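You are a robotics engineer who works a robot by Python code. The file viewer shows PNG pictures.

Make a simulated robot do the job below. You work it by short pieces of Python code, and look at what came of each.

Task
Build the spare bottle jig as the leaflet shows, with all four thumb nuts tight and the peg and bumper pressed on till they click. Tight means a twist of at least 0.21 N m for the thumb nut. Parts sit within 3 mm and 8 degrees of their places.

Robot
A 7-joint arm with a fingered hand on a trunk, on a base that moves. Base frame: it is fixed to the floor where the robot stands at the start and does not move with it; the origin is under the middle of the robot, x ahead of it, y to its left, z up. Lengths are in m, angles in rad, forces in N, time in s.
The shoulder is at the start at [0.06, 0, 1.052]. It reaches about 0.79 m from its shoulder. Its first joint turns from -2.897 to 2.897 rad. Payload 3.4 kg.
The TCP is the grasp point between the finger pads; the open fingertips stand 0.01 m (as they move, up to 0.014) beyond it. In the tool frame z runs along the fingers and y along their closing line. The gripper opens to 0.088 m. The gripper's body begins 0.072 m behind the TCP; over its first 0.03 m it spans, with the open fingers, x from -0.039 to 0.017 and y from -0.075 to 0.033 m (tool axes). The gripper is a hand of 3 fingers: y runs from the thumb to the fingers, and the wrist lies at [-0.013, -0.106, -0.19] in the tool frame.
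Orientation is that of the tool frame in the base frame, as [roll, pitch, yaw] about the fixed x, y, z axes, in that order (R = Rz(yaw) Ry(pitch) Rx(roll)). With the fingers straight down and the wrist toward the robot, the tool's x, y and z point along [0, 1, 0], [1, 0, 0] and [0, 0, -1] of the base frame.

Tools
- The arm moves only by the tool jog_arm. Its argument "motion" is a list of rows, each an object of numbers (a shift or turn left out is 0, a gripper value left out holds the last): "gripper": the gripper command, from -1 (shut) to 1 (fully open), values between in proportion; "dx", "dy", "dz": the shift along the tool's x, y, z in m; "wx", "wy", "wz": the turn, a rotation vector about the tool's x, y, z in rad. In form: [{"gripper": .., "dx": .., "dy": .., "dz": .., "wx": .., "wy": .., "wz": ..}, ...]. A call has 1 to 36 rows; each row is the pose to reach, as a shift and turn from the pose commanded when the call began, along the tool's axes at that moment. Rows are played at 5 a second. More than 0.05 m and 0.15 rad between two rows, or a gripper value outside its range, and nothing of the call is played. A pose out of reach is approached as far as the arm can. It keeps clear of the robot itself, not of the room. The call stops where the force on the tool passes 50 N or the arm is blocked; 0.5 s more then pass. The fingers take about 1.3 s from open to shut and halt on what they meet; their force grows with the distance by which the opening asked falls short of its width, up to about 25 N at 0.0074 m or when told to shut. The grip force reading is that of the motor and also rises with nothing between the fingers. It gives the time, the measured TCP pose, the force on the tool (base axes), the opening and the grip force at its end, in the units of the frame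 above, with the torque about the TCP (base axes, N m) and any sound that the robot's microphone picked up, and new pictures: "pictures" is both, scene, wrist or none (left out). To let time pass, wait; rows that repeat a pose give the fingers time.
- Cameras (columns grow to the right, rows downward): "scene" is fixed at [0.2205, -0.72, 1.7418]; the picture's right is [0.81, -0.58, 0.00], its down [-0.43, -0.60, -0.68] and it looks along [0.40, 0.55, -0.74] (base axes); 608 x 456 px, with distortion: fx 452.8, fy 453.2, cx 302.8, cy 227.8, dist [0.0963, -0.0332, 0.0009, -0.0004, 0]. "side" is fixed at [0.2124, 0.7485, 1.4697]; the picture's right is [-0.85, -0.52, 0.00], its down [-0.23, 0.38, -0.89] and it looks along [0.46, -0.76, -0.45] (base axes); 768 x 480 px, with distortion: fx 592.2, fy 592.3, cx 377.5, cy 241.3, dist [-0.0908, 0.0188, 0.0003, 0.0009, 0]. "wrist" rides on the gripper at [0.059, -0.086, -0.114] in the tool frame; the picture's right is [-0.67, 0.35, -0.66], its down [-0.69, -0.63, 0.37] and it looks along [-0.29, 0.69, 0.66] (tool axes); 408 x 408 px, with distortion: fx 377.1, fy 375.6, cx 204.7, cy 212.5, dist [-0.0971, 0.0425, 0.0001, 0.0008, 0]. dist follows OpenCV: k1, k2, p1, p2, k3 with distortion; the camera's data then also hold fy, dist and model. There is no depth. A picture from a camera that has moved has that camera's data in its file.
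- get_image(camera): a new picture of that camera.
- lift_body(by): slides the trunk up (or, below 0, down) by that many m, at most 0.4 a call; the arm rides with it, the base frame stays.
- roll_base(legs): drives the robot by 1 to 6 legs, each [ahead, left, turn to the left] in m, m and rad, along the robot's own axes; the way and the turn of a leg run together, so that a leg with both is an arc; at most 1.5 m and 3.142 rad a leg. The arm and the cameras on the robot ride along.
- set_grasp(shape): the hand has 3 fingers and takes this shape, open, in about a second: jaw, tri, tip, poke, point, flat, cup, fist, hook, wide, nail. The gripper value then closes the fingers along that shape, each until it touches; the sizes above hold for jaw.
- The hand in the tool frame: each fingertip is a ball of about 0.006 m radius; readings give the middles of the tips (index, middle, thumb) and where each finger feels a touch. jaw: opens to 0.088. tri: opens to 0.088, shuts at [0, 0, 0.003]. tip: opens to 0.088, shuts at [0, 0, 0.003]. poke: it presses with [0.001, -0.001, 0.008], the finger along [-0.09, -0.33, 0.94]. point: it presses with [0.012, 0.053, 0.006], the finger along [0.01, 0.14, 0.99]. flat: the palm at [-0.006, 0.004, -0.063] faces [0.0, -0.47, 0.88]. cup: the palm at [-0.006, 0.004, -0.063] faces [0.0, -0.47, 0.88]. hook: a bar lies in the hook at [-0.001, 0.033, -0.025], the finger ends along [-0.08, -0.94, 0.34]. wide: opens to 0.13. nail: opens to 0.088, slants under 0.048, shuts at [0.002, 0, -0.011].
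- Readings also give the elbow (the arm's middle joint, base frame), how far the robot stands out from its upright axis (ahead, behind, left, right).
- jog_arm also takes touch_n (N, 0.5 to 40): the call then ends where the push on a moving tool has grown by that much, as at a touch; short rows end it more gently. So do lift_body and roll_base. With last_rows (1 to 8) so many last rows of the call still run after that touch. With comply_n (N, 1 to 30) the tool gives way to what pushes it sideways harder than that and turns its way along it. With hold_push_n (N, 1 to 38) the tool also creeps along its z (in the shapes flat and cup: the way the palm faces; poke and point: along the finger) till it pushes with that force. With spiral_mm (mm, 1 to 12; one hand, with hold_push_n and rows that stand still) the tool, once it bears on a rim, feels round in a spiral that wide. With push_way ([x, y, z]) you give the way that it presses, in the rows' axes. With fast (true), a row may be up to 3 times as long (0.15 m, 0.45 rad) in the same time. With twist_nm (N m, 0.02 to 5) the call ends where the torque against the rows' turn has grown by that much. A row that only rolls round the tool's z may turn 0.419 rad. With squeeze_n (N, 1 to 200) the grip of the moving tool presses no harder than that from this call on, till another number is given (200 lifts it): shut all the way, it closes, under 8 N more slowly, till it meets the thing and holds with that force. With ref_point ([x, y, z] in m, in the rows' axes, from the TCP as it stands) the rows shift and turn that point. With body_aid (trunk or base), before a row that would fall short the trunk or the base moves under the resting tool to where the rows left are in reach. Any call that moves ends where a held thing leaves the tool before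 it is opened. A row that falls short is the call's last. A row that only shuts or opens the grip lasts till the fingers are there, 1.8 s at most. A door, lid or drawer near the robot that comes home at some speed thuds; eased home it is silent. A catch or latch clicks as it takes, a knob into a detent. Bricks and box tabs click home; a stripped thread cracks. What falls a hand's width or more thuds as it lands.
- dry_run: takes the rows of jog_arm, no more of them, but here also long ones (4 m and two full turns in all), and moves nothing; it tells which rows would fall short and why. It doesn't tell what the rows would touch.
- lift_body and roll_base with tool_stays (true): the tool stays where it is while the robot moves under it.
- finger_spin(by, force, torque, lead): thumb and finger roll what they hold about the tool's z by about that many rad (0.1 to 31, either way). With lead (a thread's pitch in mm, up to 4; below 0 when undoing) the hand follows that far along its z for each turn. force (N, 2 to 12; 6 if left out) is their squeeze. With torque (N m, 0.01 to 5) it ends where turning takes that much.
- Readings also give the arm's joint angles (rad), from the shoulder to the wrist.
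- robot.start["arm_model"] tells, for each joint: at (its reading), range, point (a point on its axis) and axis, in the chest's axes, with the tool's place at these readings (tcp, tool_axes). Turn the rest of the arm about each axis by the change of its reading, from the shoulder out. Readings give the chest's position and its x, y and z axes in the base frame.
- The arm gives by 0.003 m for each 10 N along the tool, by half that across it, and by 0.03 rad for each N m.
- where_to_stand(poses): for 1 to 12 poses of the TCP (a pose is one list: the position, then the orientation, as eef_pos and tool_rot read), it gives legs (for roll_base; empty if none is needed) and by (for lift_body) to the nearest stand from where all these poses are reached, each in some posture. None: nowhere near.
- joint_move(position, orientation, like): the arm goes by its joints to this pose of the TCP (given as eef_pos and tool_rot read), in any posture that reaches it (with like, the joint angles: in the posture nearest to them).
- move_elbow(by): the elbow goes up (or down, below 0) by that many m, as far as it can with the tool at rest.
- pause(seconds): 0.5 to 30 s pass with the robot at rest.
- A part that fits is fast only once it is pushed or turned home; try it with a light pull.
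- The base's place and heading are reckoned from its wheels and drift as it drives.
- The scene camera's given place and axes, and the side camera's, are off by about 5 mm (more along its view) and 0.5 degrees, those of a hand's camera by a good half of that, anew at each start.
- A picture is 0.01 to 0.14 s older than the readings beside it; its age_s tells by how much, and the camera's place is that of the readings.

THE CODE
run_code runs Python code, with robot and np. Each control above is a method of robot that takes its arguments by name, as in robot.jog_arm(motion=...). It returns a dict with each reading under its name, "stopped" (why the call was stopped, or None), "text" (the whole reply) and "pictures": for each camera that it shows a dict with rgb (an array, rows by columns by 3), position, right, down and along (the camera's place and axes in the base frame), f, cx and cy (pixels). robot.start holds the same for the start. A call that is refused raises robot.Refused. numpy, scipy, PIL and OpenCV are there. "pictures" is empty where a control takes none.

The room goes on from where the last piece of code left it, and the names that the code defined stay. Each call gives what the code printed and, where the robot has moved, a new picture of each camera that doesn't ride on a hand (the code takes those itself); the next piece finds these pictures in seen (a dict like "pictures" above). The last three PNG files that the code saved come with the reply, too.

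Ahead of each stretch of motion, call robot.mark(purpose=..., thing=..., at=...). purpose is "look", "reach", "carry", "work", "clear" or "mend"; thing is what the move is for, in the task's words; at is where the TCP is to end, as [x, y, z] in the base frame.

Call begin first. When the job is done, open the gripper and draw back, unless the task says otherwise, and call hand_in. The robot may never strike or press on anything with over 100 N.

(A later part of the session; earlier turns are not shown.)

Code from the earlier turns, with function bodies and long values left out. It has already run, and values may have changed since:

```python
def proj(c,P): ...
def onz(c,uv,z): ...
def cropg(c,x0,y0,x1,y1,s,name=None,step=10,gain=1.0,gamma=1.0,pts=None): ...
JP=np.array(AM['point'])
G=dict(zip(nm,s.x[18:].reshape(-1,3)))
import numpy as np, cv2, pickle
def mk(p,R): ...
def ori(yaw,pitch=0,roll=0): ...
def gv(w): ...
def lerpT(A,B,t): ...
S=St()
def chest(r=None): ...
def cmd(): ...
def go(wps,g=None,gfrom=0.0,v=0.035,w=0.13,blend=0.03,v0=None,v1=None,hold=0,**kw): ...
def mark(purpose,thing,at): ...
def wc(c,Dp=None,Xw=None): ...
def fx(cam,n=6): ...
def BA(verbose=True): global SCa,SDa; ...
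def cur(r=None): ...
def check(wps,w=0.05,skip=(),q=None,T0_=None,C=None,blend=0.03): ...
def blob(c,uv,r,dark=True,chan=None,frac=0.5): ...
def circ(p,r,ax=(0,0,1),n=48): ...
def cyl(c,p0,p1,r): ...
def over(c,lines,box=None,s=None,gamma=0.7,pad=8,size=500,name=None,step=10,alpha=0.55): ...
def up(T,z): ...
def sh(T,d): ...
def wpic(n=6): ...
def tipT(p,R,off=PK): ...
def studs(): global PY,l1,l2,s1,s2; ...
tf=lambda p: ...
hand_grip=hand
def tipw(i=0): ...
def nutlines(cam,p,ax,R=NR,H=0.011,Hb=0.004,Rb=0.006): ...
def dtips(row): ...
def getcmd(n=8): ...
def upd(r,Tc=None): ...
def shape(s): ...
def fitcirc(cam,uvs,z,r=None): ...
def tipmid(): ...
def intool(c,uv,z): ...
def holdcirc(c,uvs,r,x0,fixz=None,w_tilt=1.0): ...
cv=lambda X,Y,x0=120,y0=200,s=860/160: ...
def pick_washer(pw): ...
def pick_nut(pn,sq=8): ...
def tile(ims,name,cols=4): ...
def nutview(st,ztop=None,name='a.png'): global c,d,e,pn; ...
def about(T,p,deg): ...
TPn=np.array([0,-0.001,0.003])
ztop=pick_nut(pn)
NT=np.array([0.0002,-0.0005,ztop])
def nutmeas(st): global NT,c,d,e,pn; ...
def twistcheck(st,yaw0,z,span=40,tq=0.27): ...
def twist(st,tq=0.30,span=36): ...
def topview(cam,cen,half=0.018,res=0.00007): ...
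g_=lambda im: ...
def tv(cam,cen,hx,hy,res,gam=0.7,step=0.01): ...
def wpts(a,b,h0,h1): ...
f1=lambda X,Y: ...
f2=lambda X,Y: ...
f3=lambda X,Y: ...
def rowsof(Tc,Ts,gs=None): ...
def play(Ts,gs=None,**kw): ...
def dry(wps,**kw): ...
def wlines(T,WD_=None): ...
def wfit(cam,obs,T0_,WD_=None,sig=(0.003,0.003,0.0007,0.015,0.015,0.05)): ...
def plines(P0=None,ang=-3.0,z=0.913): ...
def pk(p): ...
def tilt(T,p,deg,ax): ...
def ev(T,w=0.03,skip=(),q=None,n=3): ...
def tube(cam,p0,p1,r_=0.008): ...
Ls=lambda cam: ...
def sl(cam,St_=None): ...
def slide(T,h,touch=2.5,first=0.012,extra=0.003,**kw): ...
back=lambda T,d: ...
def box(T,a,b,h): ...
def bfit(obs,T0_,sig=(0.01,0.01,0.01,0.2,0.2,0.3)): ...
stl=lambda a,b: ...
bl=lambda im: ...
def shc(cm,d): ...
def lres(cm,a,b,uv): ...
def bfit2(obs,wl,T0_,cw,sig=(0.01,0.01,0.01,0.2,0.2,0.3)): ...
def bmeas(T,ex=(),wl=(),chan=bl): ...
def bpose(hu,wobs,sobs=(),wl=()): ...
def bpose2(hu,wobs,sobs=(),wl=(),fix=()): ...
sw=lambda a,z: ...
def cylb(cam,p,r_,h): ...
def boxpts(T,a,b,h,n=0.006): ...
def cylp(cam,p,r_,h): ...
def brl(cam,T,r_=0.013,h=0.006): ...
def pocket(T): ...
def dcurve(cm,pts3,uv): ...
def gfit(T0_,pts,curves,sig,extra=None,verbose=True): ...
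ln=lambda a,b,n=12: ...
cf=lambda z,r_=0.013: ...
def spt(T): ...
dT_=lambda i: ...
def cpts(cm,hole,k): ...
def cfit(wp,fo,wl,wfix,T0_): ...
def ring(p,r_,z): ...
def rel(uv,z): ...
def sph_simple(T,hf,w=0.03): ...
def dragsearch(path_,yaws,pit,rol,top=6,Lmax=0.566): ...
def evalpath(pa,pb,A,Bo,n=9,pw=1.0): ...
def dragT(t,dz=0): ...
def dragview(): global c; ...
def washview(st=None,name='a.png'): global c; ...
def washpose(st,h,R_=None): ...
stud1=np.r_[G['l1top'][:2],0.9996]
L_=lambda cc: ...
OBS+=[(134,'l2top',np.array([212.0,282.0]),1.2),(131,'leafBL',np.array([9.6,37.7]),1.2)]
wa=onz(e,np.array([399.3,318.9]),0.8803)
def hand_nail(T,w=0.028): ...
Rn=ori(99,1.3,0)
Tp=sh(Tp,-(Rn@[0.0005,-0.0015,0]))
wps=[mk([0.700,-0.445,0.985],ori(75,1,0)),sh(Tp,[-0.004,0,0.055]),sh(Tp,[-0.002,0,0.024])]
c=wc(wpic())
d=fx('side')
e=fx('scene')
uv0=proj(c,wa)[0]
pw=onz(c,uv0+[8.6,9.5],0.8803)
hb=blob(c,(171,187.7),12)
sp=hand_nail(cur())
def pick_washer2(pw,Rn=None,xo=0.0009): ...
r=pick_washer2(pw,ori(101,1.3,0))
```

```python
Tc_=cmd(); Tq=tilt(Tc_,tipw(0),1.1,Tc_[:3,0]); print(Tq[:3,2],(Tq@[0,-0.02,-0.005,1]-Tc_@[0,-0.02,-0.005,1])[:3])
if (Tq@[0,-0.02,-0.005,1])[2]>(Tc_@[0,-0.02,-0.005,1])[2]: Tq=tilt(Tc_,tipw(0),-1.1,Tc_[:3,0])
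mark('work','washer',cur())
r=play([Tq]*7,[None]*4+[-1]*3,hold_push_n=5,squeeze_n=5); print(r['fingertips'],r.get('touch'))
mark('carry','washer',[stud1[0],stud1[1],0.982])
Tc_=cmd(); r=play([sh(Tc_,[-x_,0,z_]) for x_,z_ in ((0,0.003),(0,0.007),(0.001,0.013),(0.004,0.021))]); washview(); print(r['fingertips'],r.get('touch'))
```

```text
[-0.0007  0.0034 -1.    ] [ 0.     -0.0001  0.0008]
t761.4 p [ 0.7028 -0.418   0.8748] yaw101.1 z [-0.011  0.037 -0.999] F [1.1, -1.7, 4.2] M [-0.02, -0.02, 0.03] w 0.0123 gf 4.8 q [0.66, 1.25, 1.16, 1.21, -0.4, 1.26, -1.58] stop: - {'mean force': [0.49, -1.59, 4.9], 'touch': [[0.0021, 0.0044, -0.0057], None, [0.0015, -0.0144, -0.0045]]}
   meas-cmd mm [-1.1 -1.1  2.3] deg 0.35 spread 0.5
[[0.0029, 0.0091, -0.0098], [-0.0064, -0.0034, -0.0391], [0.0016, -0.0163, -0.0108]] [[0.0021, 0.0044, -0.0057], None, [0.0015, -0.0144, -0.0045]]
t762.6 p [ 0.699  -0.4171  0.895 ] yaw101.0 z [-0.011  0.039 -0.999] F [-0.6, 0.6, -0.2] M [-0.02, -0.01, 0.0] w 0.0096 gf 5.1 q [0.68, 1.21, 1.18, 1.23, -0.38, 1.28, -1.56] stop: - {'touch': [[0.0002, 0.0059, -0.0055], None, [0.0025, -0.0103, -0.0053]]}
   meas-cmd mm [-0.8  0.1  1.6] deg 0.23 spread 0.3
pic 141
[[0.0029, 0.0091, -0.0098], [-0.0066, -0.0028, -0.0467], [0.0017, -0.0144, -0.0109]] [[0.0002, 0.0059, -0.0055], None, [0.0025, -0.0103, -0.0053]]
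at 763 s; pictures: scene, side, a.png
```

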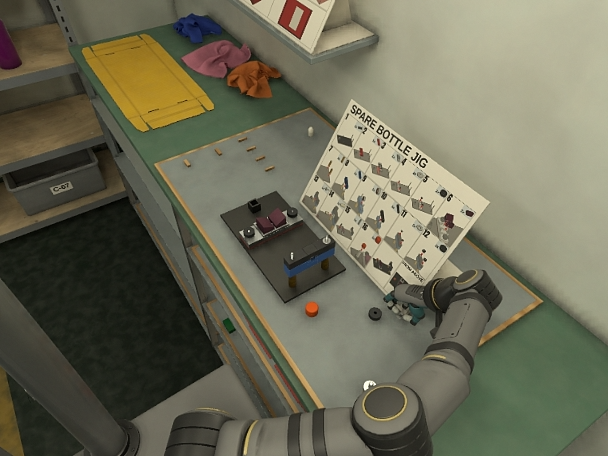

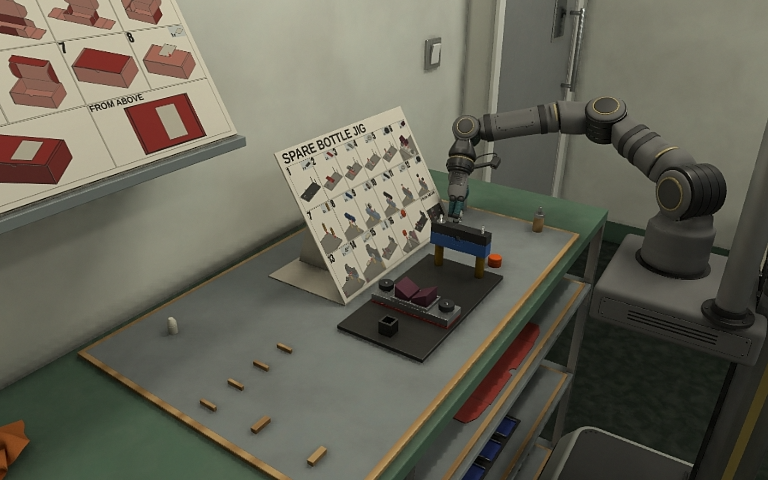

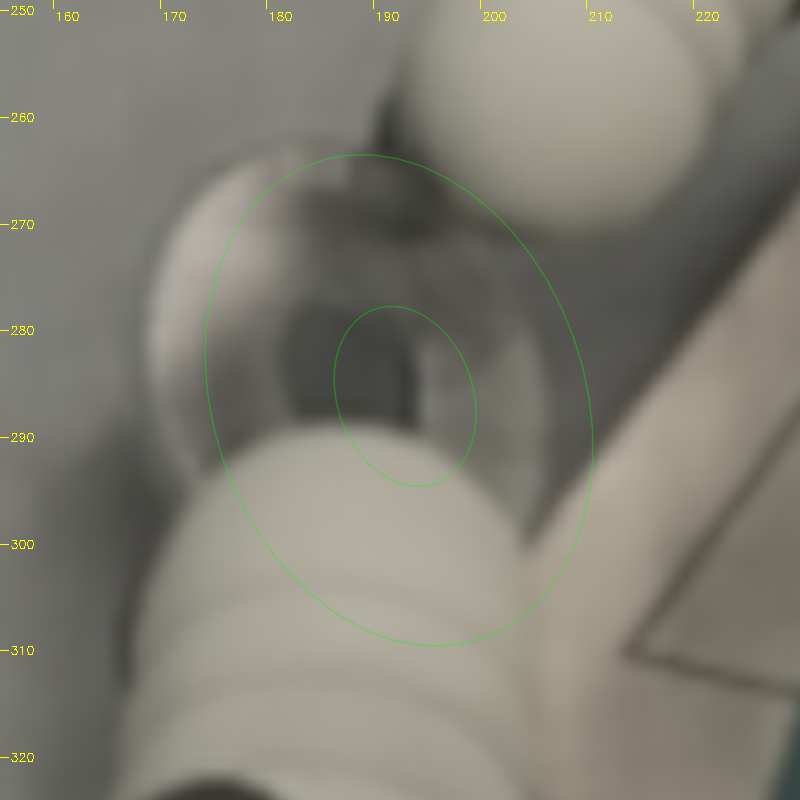

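```python
wps=[mk([0.675,-0.418,0.908],ori(92,2,0)),mk([0.615,-0.385,0.918],ori(62,2,0))]
check(wps,0.012,blend=0.03)
r=go(wps,v=0.014,w=0.09,v0=0.005,v1=0.005,blend=0.03); washview(); print(r['fingertips'],r.get('touch'))
```

```text
rows 8 ikerr 0.0000 q [ 1.15  0.73  1.34  2.1  -0.2   0.5  -0.97] [(0.02, 'leaf', 'mDIP', 0), (0.02, 'nutMR', 'iDIP', 0), (0.023, 'table', 'thtip', 0), (0.025, 'post', 'flange', 0)]
t765.2 p [ 0.6138 -0.3855  0.9188] yaw62.1 z [ 0.015  0.029 -0.999] F [-1.1, -0.1, -0.1] M [0.0, -0.03, 0.0] w 0.0096 gf 4.9 q [1.14, 0.72, 1.33, 2.1, -0.18, 0.51, -0.99] stop: - {'touch': [[-0.0001, 0.0063, -0.0052], None, [0.0012, -0.0114, -0.0051]]}
   meas-cmd mm [-1.  -0.3  0.8] deg 0.14 spread 0.4
pic 142
[[0.0029, 0.0091, -0.0098], [-0.0066, -0.0028, -0.0467], [0.0017, -0.0144, -0.0109]] [[-0.0001, 0.0063, -0.0052], None, [0.0012, -0.0114, -0.0051]]
at 765 s; pictures: scene, side, a.png
```

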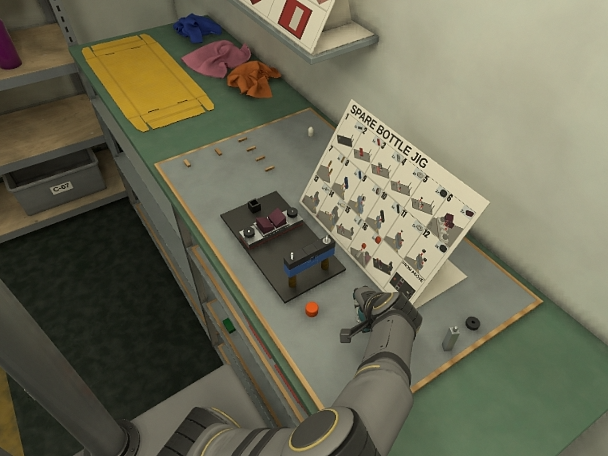

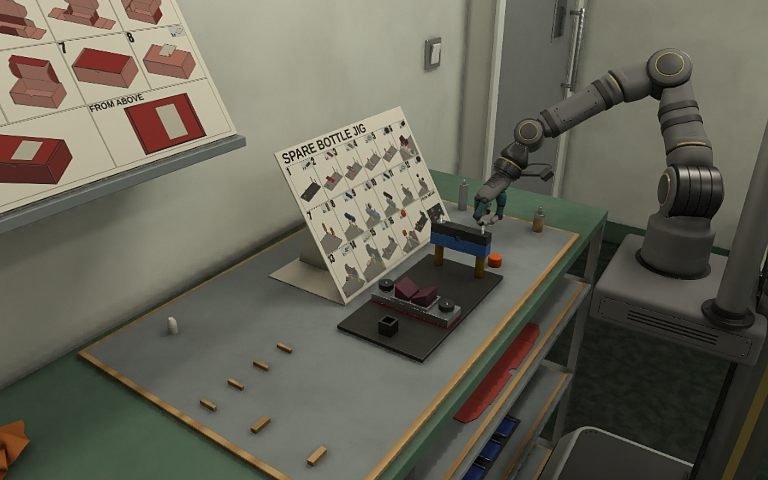

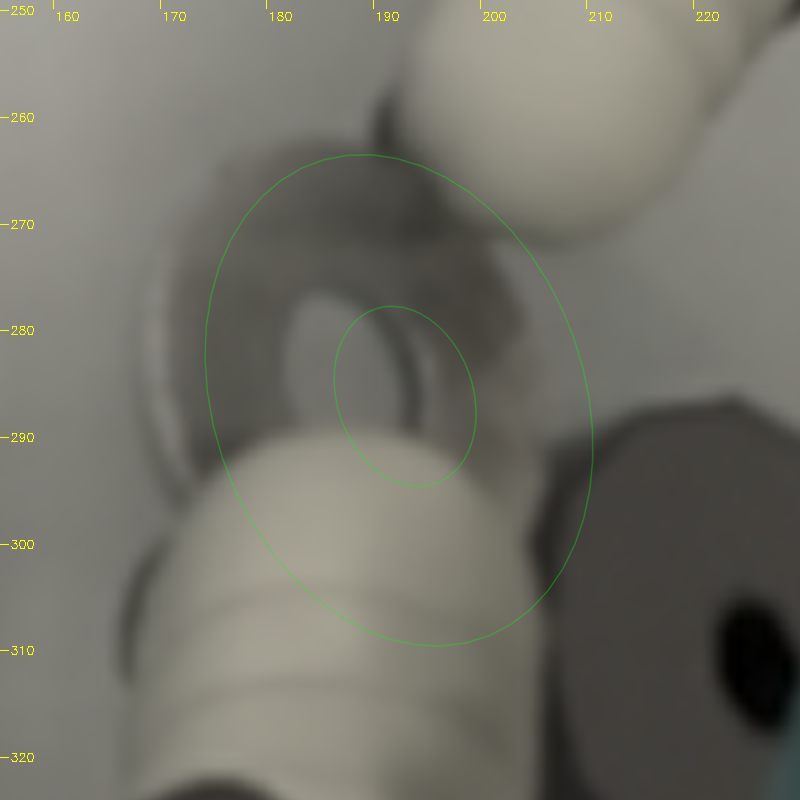

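```python
WH=intool(c,np.array([188.0,284.3]),-0.0058); print(WH)
st=np.r_[stud1[:2]+[0.0014,-0.0003],0.9996]; Rs=ori(62,1.8,0)
Thov=washpose(st,0.010)
wps=[sh(Thov,[0.018,-0.075,0.006]),sh(Thov,[0.004,-0.02,0.010]),Thov]
check(wps,0.012,blend=0.04)
r=go(wps,v=0.02,v0=0.006,v1=0.004,blend=0.04)
if not r['stopped']:
    washview(st); T=cur(); ph=(T@np.r_[WH,1])[:3]; print(ph,st)
    d=fx('side'); e=fx('scene'); tile([over(cc,[circ(ph,0.009)]+cyl(cc,stud1,stud1-[0,0,0.015],0.003),size=520,pad=8,alpha=0.3) for cc in (d,e)],'b.png');
```

```text
[ 0.0035 -0.0035 -0.0058]
rows 9 ikerr 0.0000 q [ 0.86  0.31  1.52  2.05  0.05  0.48 -0.59] [(0.008, 'l1', 'thtip', 8), (0.024, 'housing', 'thtip', 8), (0.049, 'nutMR', 'itip', 0), (0.052, 'table', 'thtip', 0)]
t769.6 p [ 0.5626 -0.213   1.0043] yaw62.2 z [ 0.014  0.03  -0.999] F [-0.7, 0.5, -0.2] M [0.01, -0.04, -0.02] w 0.0093 gf 3.3 q [0.87, 0.32, 1.54, 2.05, 0.04, 0.48, -0.59] stop: - {'touch': [[0.0007, 0.0059, -0.005], None, [0.0002, -0.0107, -0.0046]]}
   meas-cmd mm [-1.5  0.7  0.4] deg 0.24 spread 0.6
pic 143
[ 0.5578 -0.2147  1.01  ] [ 0.5593 -0.2153  0.9996]
at 770 s; pictures: scene, side, a.png, b.png
```

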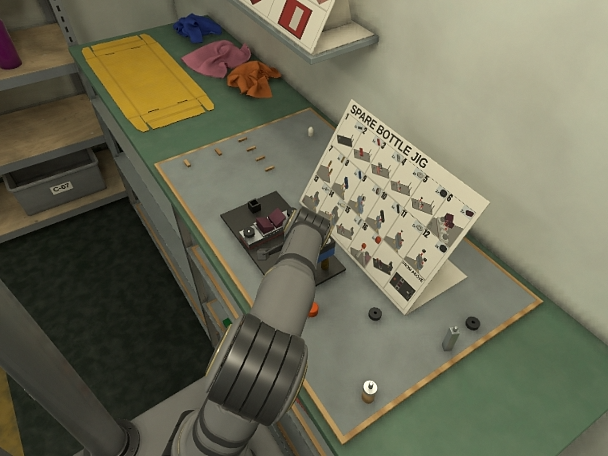

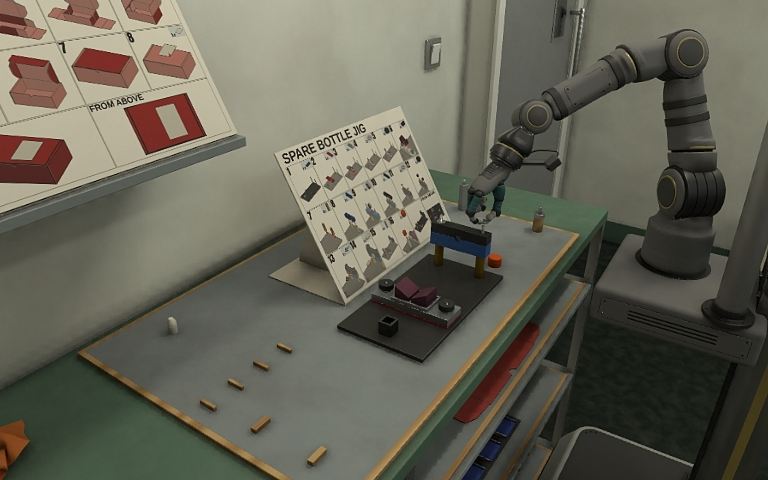

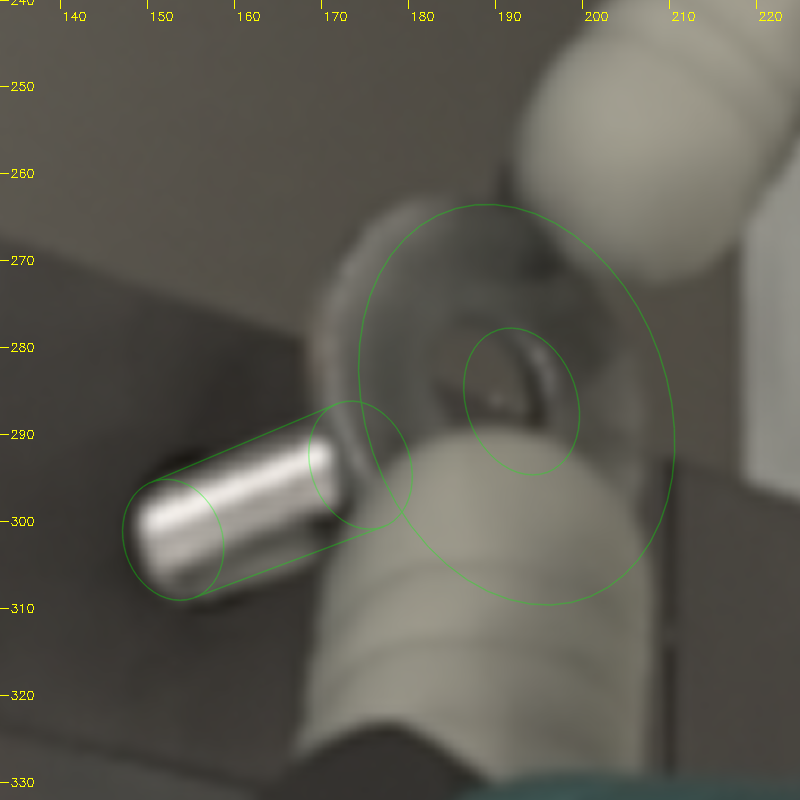

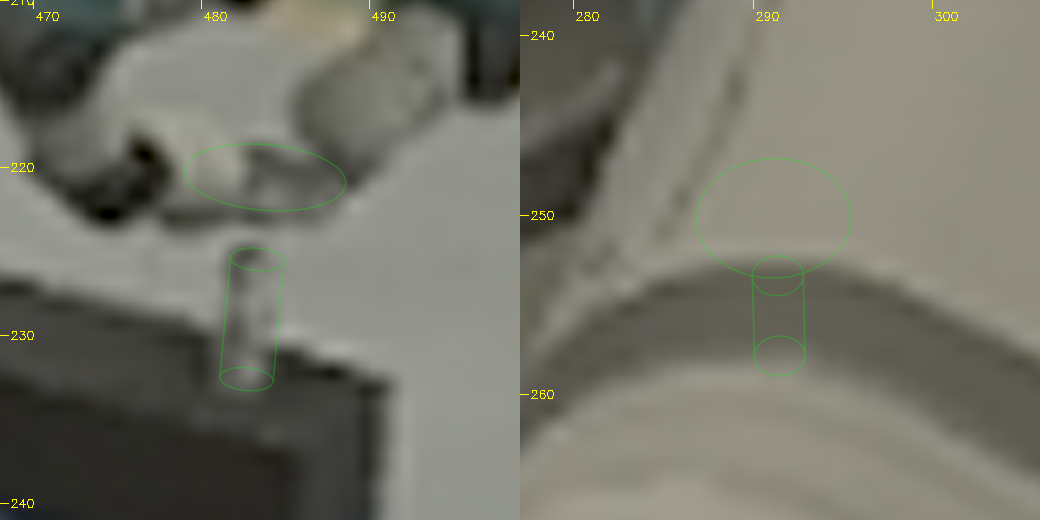

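```python
Tq=sh(cmd(),[0.0010,-0.0002,0])
zs=[0.003,0.0062,0.0085,0.0105,0.0128,0.016,0.019,0.0215]
r=play([up(Tq,-z_) for z_ in zs],touch_n=3)
washview(st); T=cur(); ph=(T@np.r_[WH,1])[:3]; print(ph,r.get('touch'))
```

```text
t771.7 p [ 0.5648 -0.2143  0.9834] yaw62.2 z [ 0.015  0.029 -0.999] F [0.3, 0.5, -0.7] M [0.01, 0.01, 0.02] w 0.0093 gf 3.1 q [0.78, 0.35, 1.44, 2.08, 0.01, 0.42, -0.59] stop: - {'touch': [[0.0002, 0.006, -0.0049], None, [0.0001, -0.0116, -0.0045]]}
   meas-cmd mm [-0.4 -0.4  1. ] deg 0.22 spread 0.5
pic 144
[ 0.56   -0.2159  0.9891] [[0.0002, 0.006, -0.0049], None, [0.0001, -0.0116, -0.0045]]
at 772 s; pictures: scene, side, a.png
```

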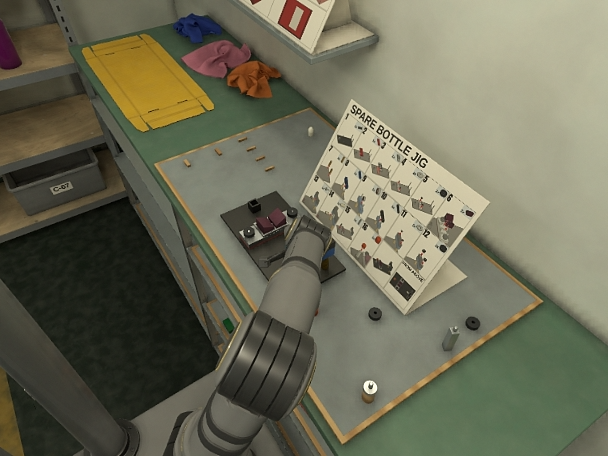

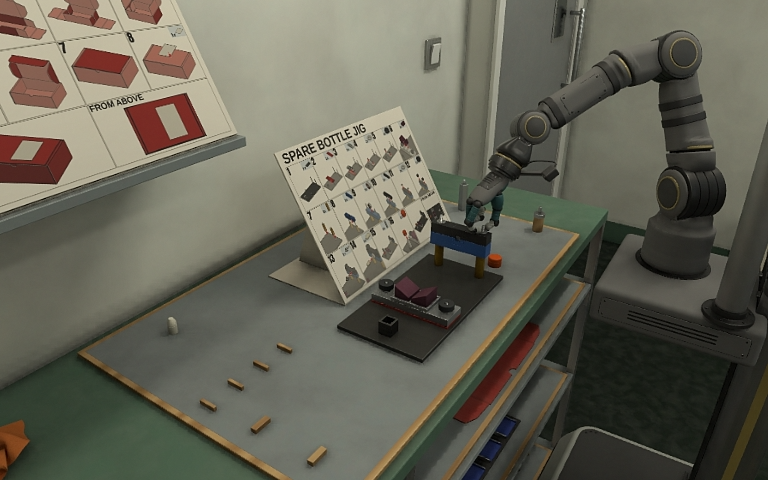

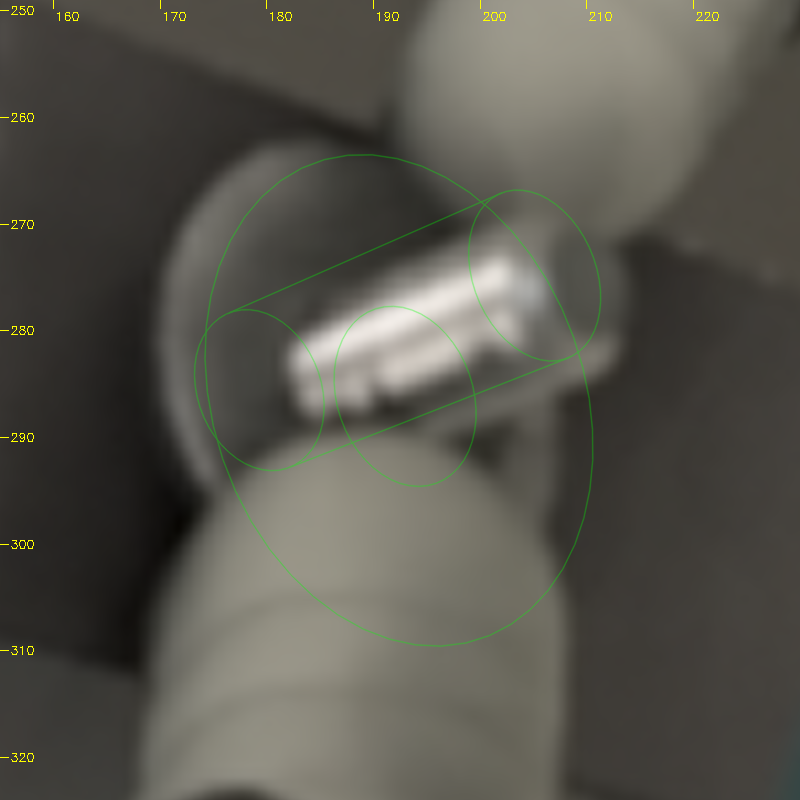

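```python
mark('clear','washer',up(cmd(),0.03))
Tc_=cmd(); r=play([up(Tc_,z_) for z_ in (0.0,0.0005,0.0015,0.004)],[gv(0.028)]*4)
washview(st)
for l_ in S.log:
    if 182<l_['time_s']<300: print(l_['time_s'],l_['shape'],l_['eef_pos'],np.degrees(l_['tool_rot']).round(0),l_['wrist_force'],l_['wrist_torque'][2],l_['grip_width'],l_['gripper_force'],(l_['stopped'] or '')[:50], [x for x in l_['text'].split('\n') if 'roll' in x][:1])
print(NT,ztop)
```

```text
t773.7 p [ 0.5652 -0.2145  0.9863] yaw62.2 z [ 0.014  0.03  -0.999] F [-0.8, -0.4, -0.4] M [-0.01, 0.0, 0.0] w 0.0278 gf 0.0 q [0.8, 0.35, 1.46, 2.08, 0.01, 0.43, -0.59] stop: - {}
   meas-cmd mm [ 0.1 -0.6 -0.1] deg 0.24 spread 0.5
pic 145
182.4 nail [0.5996, 0.2533, 0.9412] [180.   0.  55.] [0.0, 0.4, 0.9] -0.01 0.0284 0.1  []
183.3 tip [0.6001, 0.2533, 0.9411] [180.   0.  54.] [0.5, 0.2, 0.0] 0.03 0.0773 0.1  []
185.8 tip [0.6004, 0.2521, 0.9079] [180.   0.  54.] [0.1, 0.0, 0.1] 0.0 0.042 0.0  []
187.1 tip [0.5988, 0.251, 0.8916] [180.   0.  55.] [0.2, 0.3, -0.1] 0.01 0.042 0.0  []
188.8 tip [0.5989, 0.251, 0.8917] [180.   0.  54.] [-0.5, 0.3, -0.2] -0.02 0.0246 7.8  []
192.9 tip [0.676, -0.0537, 0.942] [-180.    0.   10.] [-0.4, -0.5, 0.4] 0.03 0.0238 8.0  []
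195.6 tip [0.674, -0.052, 0.9286] [-180.    0.   10.] [-0.3, -0.6, 0.7] -0.02 0.0237 8.0  []
197.3 tip [0.6737, -0.0515, 0.9247] [-180.    0.   10.] [2.3, 0.5, -1.3] 0.01 0.0234 8.1 stopped in row 6: the force on the tool changed by []
217.8 tip [0.6732, -0.0516, 0.9245] [-180.    0.   10.] [0.8, -0.2, -0.5] -0.03 0.0287 0.1  ['fingers rolled: 6.318']
281.6 tip [0.6742, -0.051, 0.9209] [-180.    0.  -34.] [0.3, 0.2, -1.2] -0.01 0.0331 0.1 the twist at the wrist rose to the torque asked fo ['fingers rolled: 15.446']
284.2 tip [0.6767, -0.0527, 0.9214] [180.   0.  30.] [0.4, -0.3, -0.4] -0.03 0.0341 0.0  []
285.9 tip [0.6767, -0.0526, 0.9213] [180.   0.  30.] [-0.2, 0.6, 0.8] 0.0 0.0188 24.7  []
289.7 tip [0.6766, -0.0526, 0.9213] [180.  -0.  14.] [-0.4, 0.0, 0.0] 0.25 0.018 25.1 stopped in row 12: the torque grew by the amount a []
291.0 tip [0.6766, -0.0523, 0.9213] [180.   0.  14.] [0.3, -0.2, -0.3] 0.0 0.0403 0.1  []
295.6 tip [0.5844, 0.3246, 0.9086] [-180.   -0.   18.] [0.0, 0.0, 0.1] 0.01 0.0414 0.1  []
297.0 tip [0.5836, 0.3246, 0.89] [-180.   -0.   18.] [-0.2, 0.1, 0.3] 0.02 0.0414 0.0  []
298.5 tip [0.5838, 0.3246, 0.8902] [180.  -0.  18.] [0.2, -1.4, -0.5] 0.03 0.0267 7.8  []
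[ 0.0005 -0.0003 -0.0026] -0.002597241255468896
at 774 s; pictures: scene, side, a.png
```

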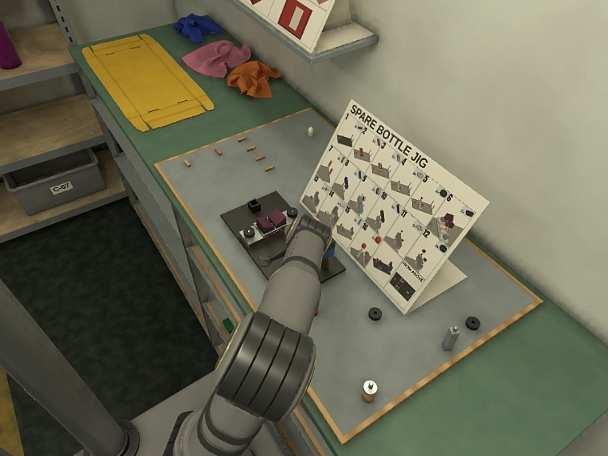

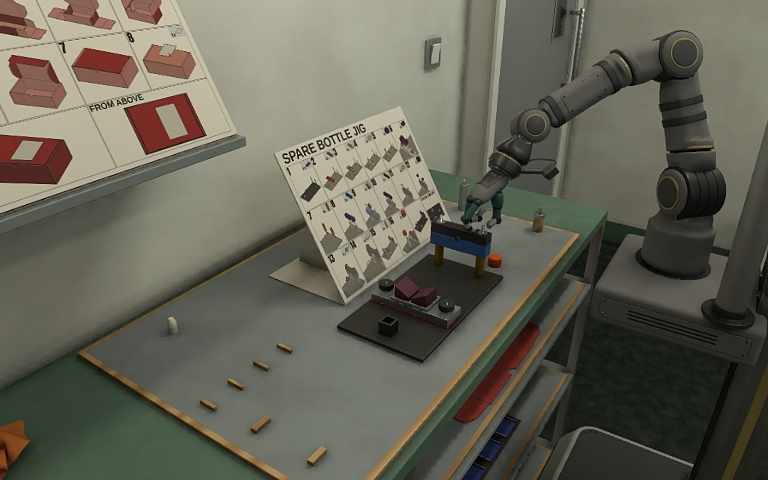

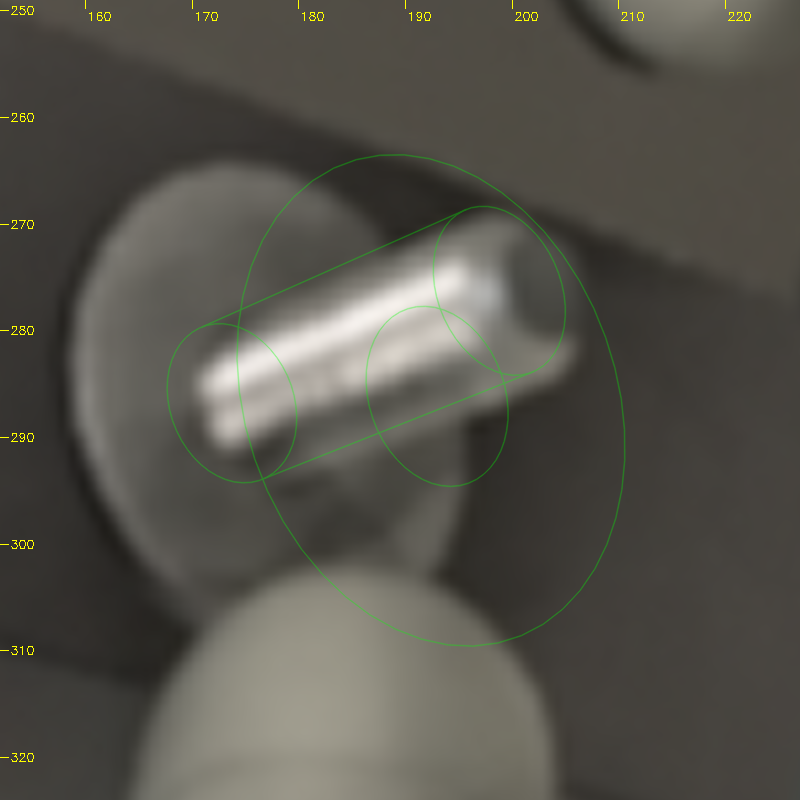

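```python
OBS+=[(145,'l1top',np.array([202.5,275.8]),1.2),(139,'nutMR',np.array([170.9,187.3]),1.0)]
BA(); studs(); SH=(chest()@np.r_[JP[1],1])[:3]; print(SH,G['l1top'],G['l2top'],G['nutMR'])
print([(i_,(proj(wc(i_),G[k])[0]-uv).round(1)) for i_,k,uv,sg in OBS[-4:]])
hand=hand_grip
pn=onz(wc(139),np.array([170.9,187.3]),0.8933); print(pn)
Rn=ori(58,0,0); Tn_=tipT(pn-[0,0,0.005],Rn,TPn)
Tc_=cmd(); wps=[up(Tc_,0.028),mk([0.585,-0.275,1.015],Rn),up(Tn_,0.05)]
check(wps,0.028,skip=('nutMR',)); print(ev(up(Tn_,0.05),0.088)); print(ev(Tn_,0.042,skip=('nutMR',)))
mark('reach','thumb nut',Tn_)
r=go(wps,v=0.03,v0=0.008,v1=0.01,blend=0.03)
shape('tip')
r=go([up(Tn_,0.0165)],g=gv(0.042),v=0.008,v1=0.004,hold=1)
c=wc(wpic()); hb=blob(c,proj(c,pn)[0],15); print(hb); pn=onz(c,hb[0],0.8933); print(pn)
over(c,nutlines(c,pn,np.array([0,0,-1.])),size=700,pad=20,alpha=0.4,name='a.png');
```

```text
big D shimC1 [-0.1 -1.4]
  big 10 greyh1 [ 0.1 -1.8]
cost 71.3 Xw [ 0.0009 -0.0029  0.0014 -0.0039  0.0012  0.0042] D [-0.009   0.0057  0.013 ]
[ 0.2287 -0.4749  1.0536] [ 0.5581 -0.2149  0.9997] [ 0.6485 -0.2195  0.9994] [ 0.6589 -0.3818  0.893 ]
[(134, array([-0.4, -0.2])), (131, array([0.6, 1. ])), (145, array([-1.5, -0.3])), (139, array([ 0.2, -0.2]))]
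[ 0.6589 -0.3823  0.8933]
rows 9 ikerr 0.0000 q [ 0.94  0.67  1.2   1.89 -0.16  0.58 -0.89] [(0.024, 'l1', 'thumb', 0), (0.034, 'housing', 'thumb', 0), (0.049, 'l2', 'finger', 3), (0.061, 'leaf', 'finger', 8)]
e0.0000 L0.393 q[0.94, 0.67, 1.2, 1.89, -0.15, 0.58, -0.89] [(0.053, 'leaf', 'finger'), (0.073, 'nutMR', 'finger'), (0.078, 'leafedge', 'finger')]
e0.0000 L0.387 q[0.86, 0.76, 1.08, 1.92, -0.2, 0.47, -0.92] [(0.029, 'table', 'finger'), (0.034, 'leaf', 'finger'), (0.038, 'leafedge', 'finger')]
t776.7 p [ 0.6599 -0.3811  0.9409] yaw58.2 z [-0.001 -0.001 -1.   ] F [-1.0, 0.7, 0.0] M [-0.05, 0.02, 0.01] w 0.0278 gf 0.1 q [0.94, 0.68, 1.21, 1.88, -0.18, 0.59, -0.88] stop: - {}
   meas-cmd mm [ 0.5  0.3 -0.4] deg 0.23 spread 0.6
t777.6 p [ 0.6599 -0.3815  0.9411] yaw58.2 z [-0.001 -0.002 -1.   ] F [0.1, -0.3, 0.2] M [-0.01, 0.01, -0.02] w 0.0782 gf 0.1 q [0.94, 0.68, 1.21, 1.88, -0.18, 0.59, -0.88] stop: - {}
   meas-cmd mm [ 0.5 -0.1 -0.2] deg 0.21 spread 0.8
t779.4 p [ 0.6597 -0.3817  0.9082] yaw58.2 z [-0.001 -0.001 -1.   ] F [-0.2, 0.0, -0.5] M [0.02, 0.0, 0.01] w 0.0406 gf 0.0 q [0.9, 0.74, 1.14, 1.91, -0.21, 0.51, -0.89] stop: - {}
   meas-cmd mm [ 0.3 -0.3  0.4] deg 0.20 spread 0.6
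pic 146
(array([166.1491, 294.2303]), array([11.9732, 16.0741]))
[ 0.6595 -0.3815  0.8933]
at 779 s; pictures: scene, side, a.png
```

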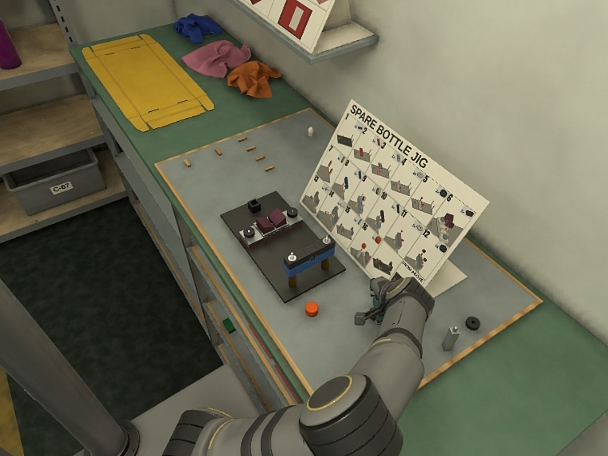

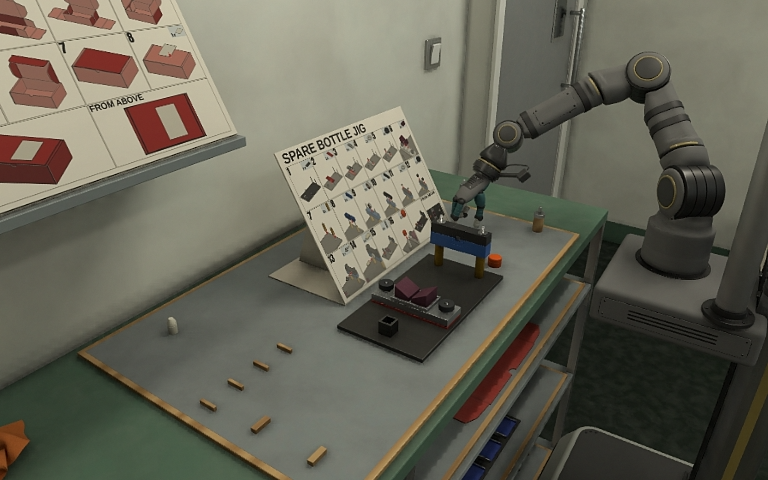

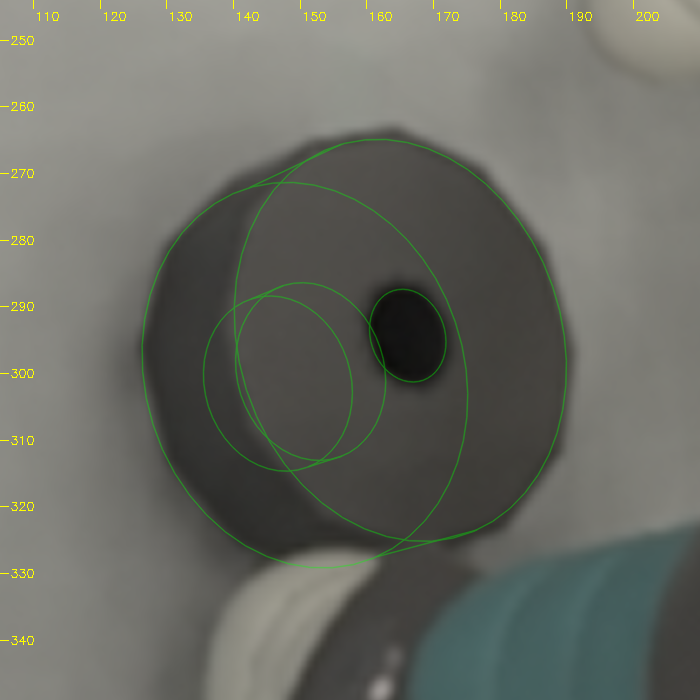

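```python
ztop=pick_nut(pn); print(ztop)
c=wc(wpic()); hb=blob(c,proj(c,pn)[0],15); NT=intool(c,hb[0],ztop); print(NT)
stud2=np.r_[G['l2top'][:2],0.9997]+[0.0002,0,0]; stud1=np.r_[G['l1top'][:2],0.9997]+[0.0004,0.0002,0]
Thov=tipT(stud2+[0,0,0.0195],ori(58,0,0),NT)
Tc_=cmd(); wps=[up(Tc_,0.03),mk([0.652,-0.33,1.005],Rn),sh(Thov,[0,-0.03,0.012]),Thov]
check(wps,0.026,skip=('nutMR',))
mark('carry','thumb nut',up(Thov,-0.016))
r=go(wps,v=0.025,v0=0.006,v1=0.004,blend=0.03)
nutmeas(stud2)
```

```text
t780.7 p [ 0.6599 -0.3804  0.8911] yaw58.1 z [-0.002 -0.001 -1.   ] F [-0.4, 0.9, 0.1] M [0.0, 0.03, -0.01] w 0.0406 gf 0.1 q [0.86, 0.77, 1.09, 1.92, -0.23, 0.47, -0.9] stop: - {}
   meas-cmd mm [ 0.1 -0.   0.2] deg 0.16 spread 0.5
t782.8 p [ 0.6597 -0.3801  0.8907] yaw58.1 z [-0.002 -0.001 -1.   ] F [0.0, -0.7, 0.8] M [0.0, 0.0, 0.03] w 0.0239 gf 8.2 q [0.86, 0.77, 1.09, 1.92, -0.23, 0.47, -0.9] stop: - {'mean force': [-0.13, -0.01, 0.07], 'touch': [[0.001, 0.0129, 0.0031], None, [0.0, -0.0116, 0.0026]]}
   meas-cmd mm [-0.1  0.2 -0.2] deg 0.17 spread 0.7
[[0.0008, 0.0169, 0.0028], [-0.0076, -0.003, -0.045], [0.0, -0.0182, 0.0023]]
-0.002590576913284015
pic 147
[ 0.      0.0005 -0.0026]
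rows 10 ikerr 0.0000 q [ 0.43  0.51  1.1   1.68 -0.2   0.64 -0.44] [(0.038, 'l2', 'finger', 8), (0.041, 'table', 'finger', 0), (0.042, 'leaf', 'finger', 0), (0.049, 'leafedge', 'finger', 0)]
t786.3 p [ 0.6473 -0.2205  1.0164] yaw58.1 z [ 0.002  0.002 -1.   ] F [-0.3, 0.4, 1.1] M [0.0, -0.01, -0.01] w 0.0228 gf 8.3 q [0.44, 0.5, 1.11, 1.69, -0.18, 0.64, -0.46] stop: - {'touch': [[0.0007, 0.013, 0.0032], None, [0.0006, -0.0123, 0.0017]]}
   meas-cmd mm [-1.1 -0.5 -0.2] deg 0.17 spread 0.5
pic 148
(array([192.4334, 284.9533]), array([11.6222, 17.8328])) [ 0.      0.0001 -0.0026] [ 0.6474 -0.2203  1.019 ] [ 0.6487 -0.2195  0.9997]
at 786 s; pictures: scene, side, b.png
```

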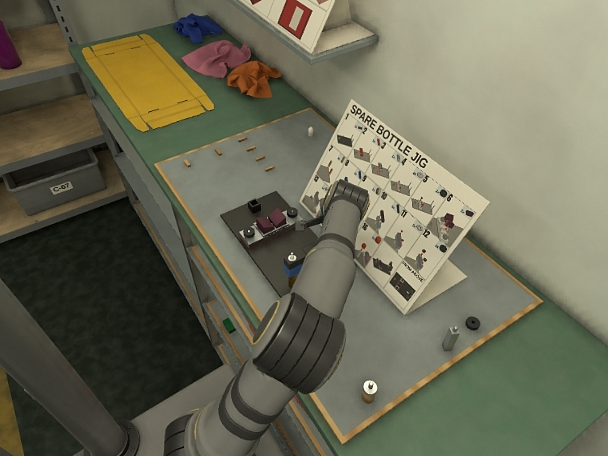

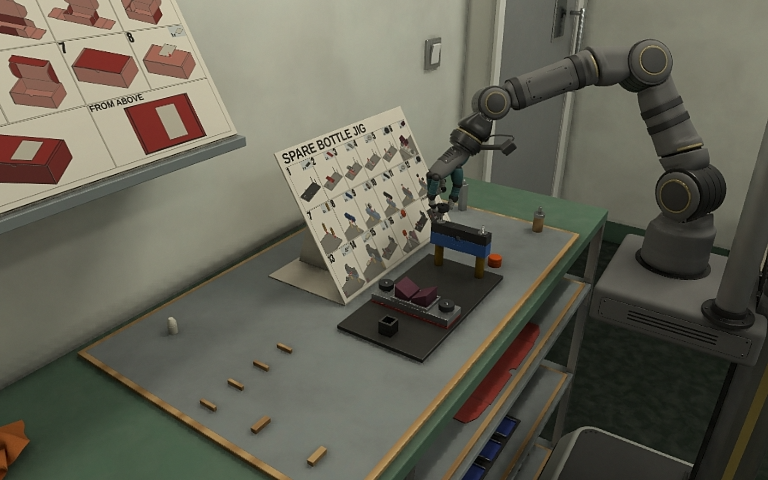

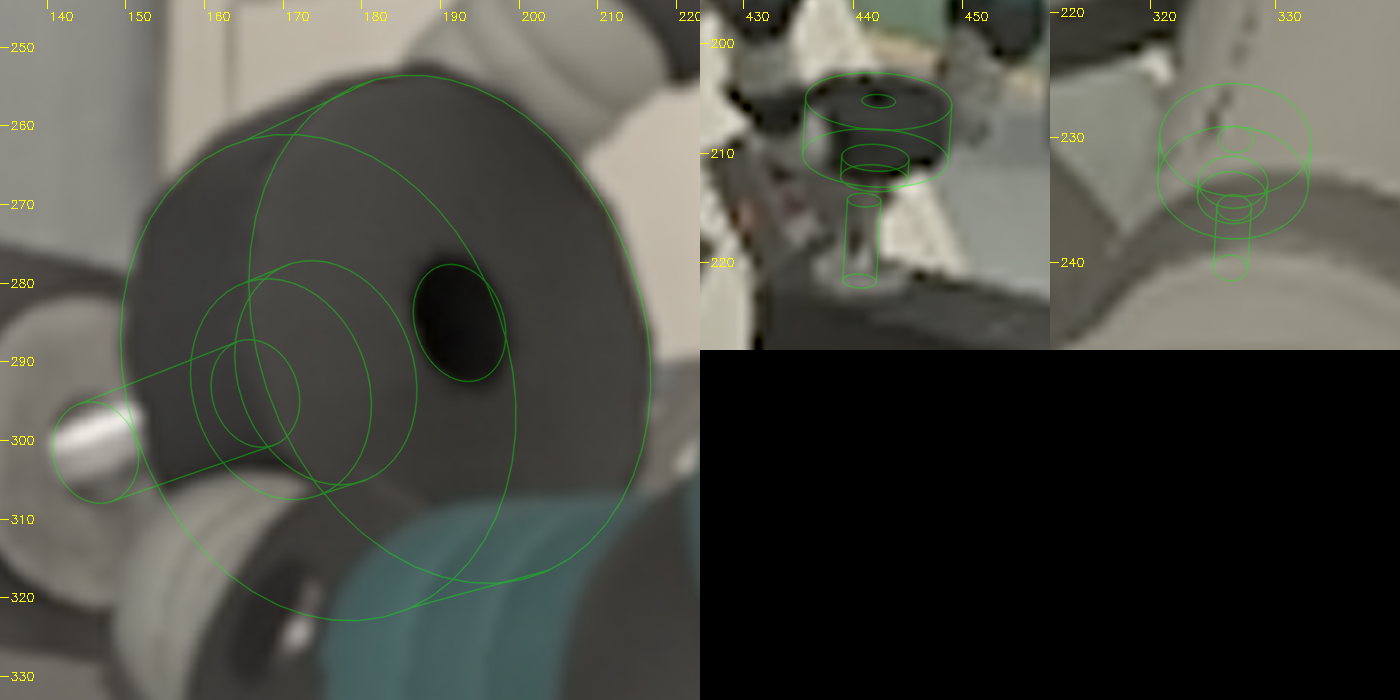

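```python
Tq=sh(cmd(),np.r_[(stud2-pn)[:2]*0.9,0])
zs=[0.001,0.0025,0.004,0.0055,0.007,0.009,0.011,0.013,0.0145,0.016,0.0172,0.0184,0.0196]
r=play([up(Tq,-z_) for z_ in zs],touch_n=3)
nutview(stud2)
```

```text
t789.6 p [ 0.6492 -0.2201  0.9999] yaw58.1 z [ 0.001  0.002 -1.   ] F [-0.6, -2.1, 1.6] M [-0.02, -0.02, -0.05] w 0.0242 gf 8.1 q [0.42, 0.52, 1.08, 1.71, -0.2, 0.6, -0.46] stop: stopped in row 13: the force on the tool changed by as much as was asked; the commanded po {'touch': [[0.0016, 0.013, 0.0039], None, [0.0009, -0.0128, 0.002]]}
   meas-cmd mm [ 0.  -1.1  0.6] deg 0.25 spread 0.6
pic 149
hole (array([192.7045, 284.2971]), array([10.347 , 19.2021]))
nut top by hand [ 0.6492 -0.22    1.0025] stud [ 0.6487 -0.2195  0.9997]
at 790 s; pictures: scene, side, a.png
```

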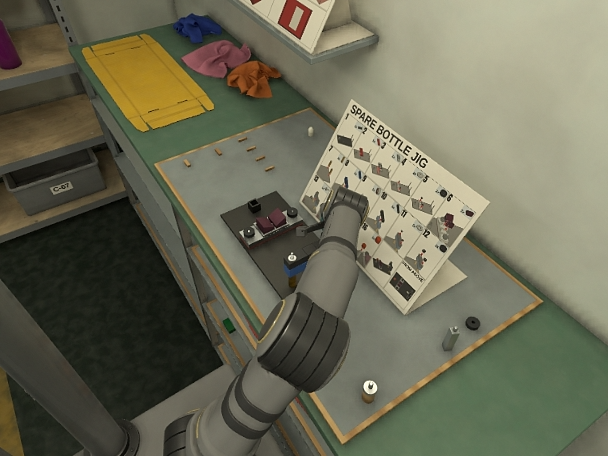

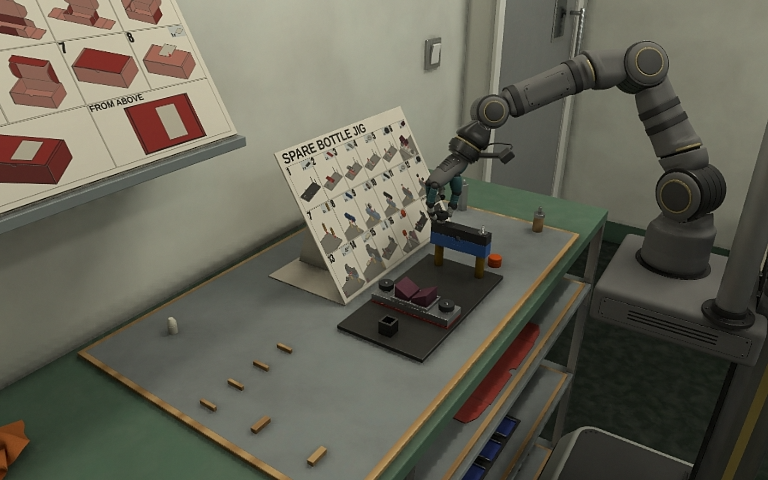

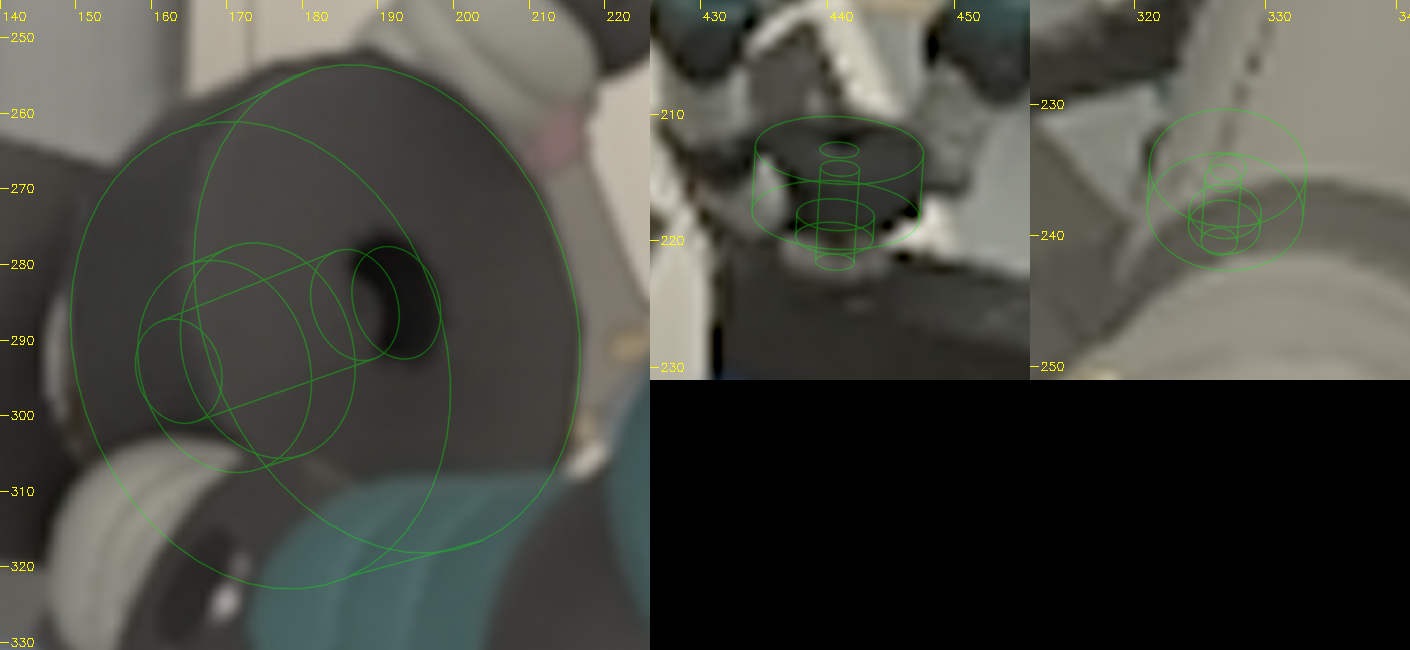

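```python
mark('work','thumb nut',up(cur(),-0.0035))
r=robot.finger_spin(by=31,force=7,torque=0.27,lead=1.0); upd(r); print(r['text'][-600:])
nutview(stud2)
```

```text
t848.9 p [ 0.6488 -0.2196  0.9967] yaw58.0 z [ 0.002  0.002 -1.   ] F [-0.2, 0.5, -0.8] M [0.0, 0.01, -0.01] w 0.0337 gf 0.0 q [0.42, 0.52, 1.07, 1.72, -0.2, 0.59, -0.46] stop: - {'fingers rolled': 20.263, 'strokes': 30}
   meas-cmd mm [-1.1 -0.6  0.6] deg 0.14 spread 0.5
orce: [-0.2, 0.5, -0.8]
wrist_torque: [0.0, 0.01, -0.01]
grip_width: 0.0337
gripper_force: 0.0
shape: tip
fingertips: [[0.0002, 0.0203, 0.0029], [-0.0074, -0.0022, -0.0431], [0.002, -0.0218, 0.0016]]
joint angles: [0.415, 0.525, 1.073, 1.716, -0.202, 0.588, -0.456]
elbow: [0.3745, -0.5147, 1.2702]
trunk travel left (down, up): [-0.526, 0.064]
robot x, y, heading: [0.1751, -0.4737, -0.046]
stands out: [0.504, 0.267, 0.312, 0.251]
chest position: [0.1724, -0.4726, 1.0533]
chest axes: [[0.9987, -0.0504, 0.0002], [0.0504, 0.9987, -0.0007], [-0.0002, 0.0007, 1.0]]
fingers rolled: 20.263
strokes: 30
pic 150
hole (array([192.5061, 284.9925]), array([34.7453, 35.4125]))
nut top by hand [ 0.6489 -0.2195  0.9993] stud [ 0.6487 -0.2195  0.9997]
at 849 s; pictures: scene, side, a.png
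```

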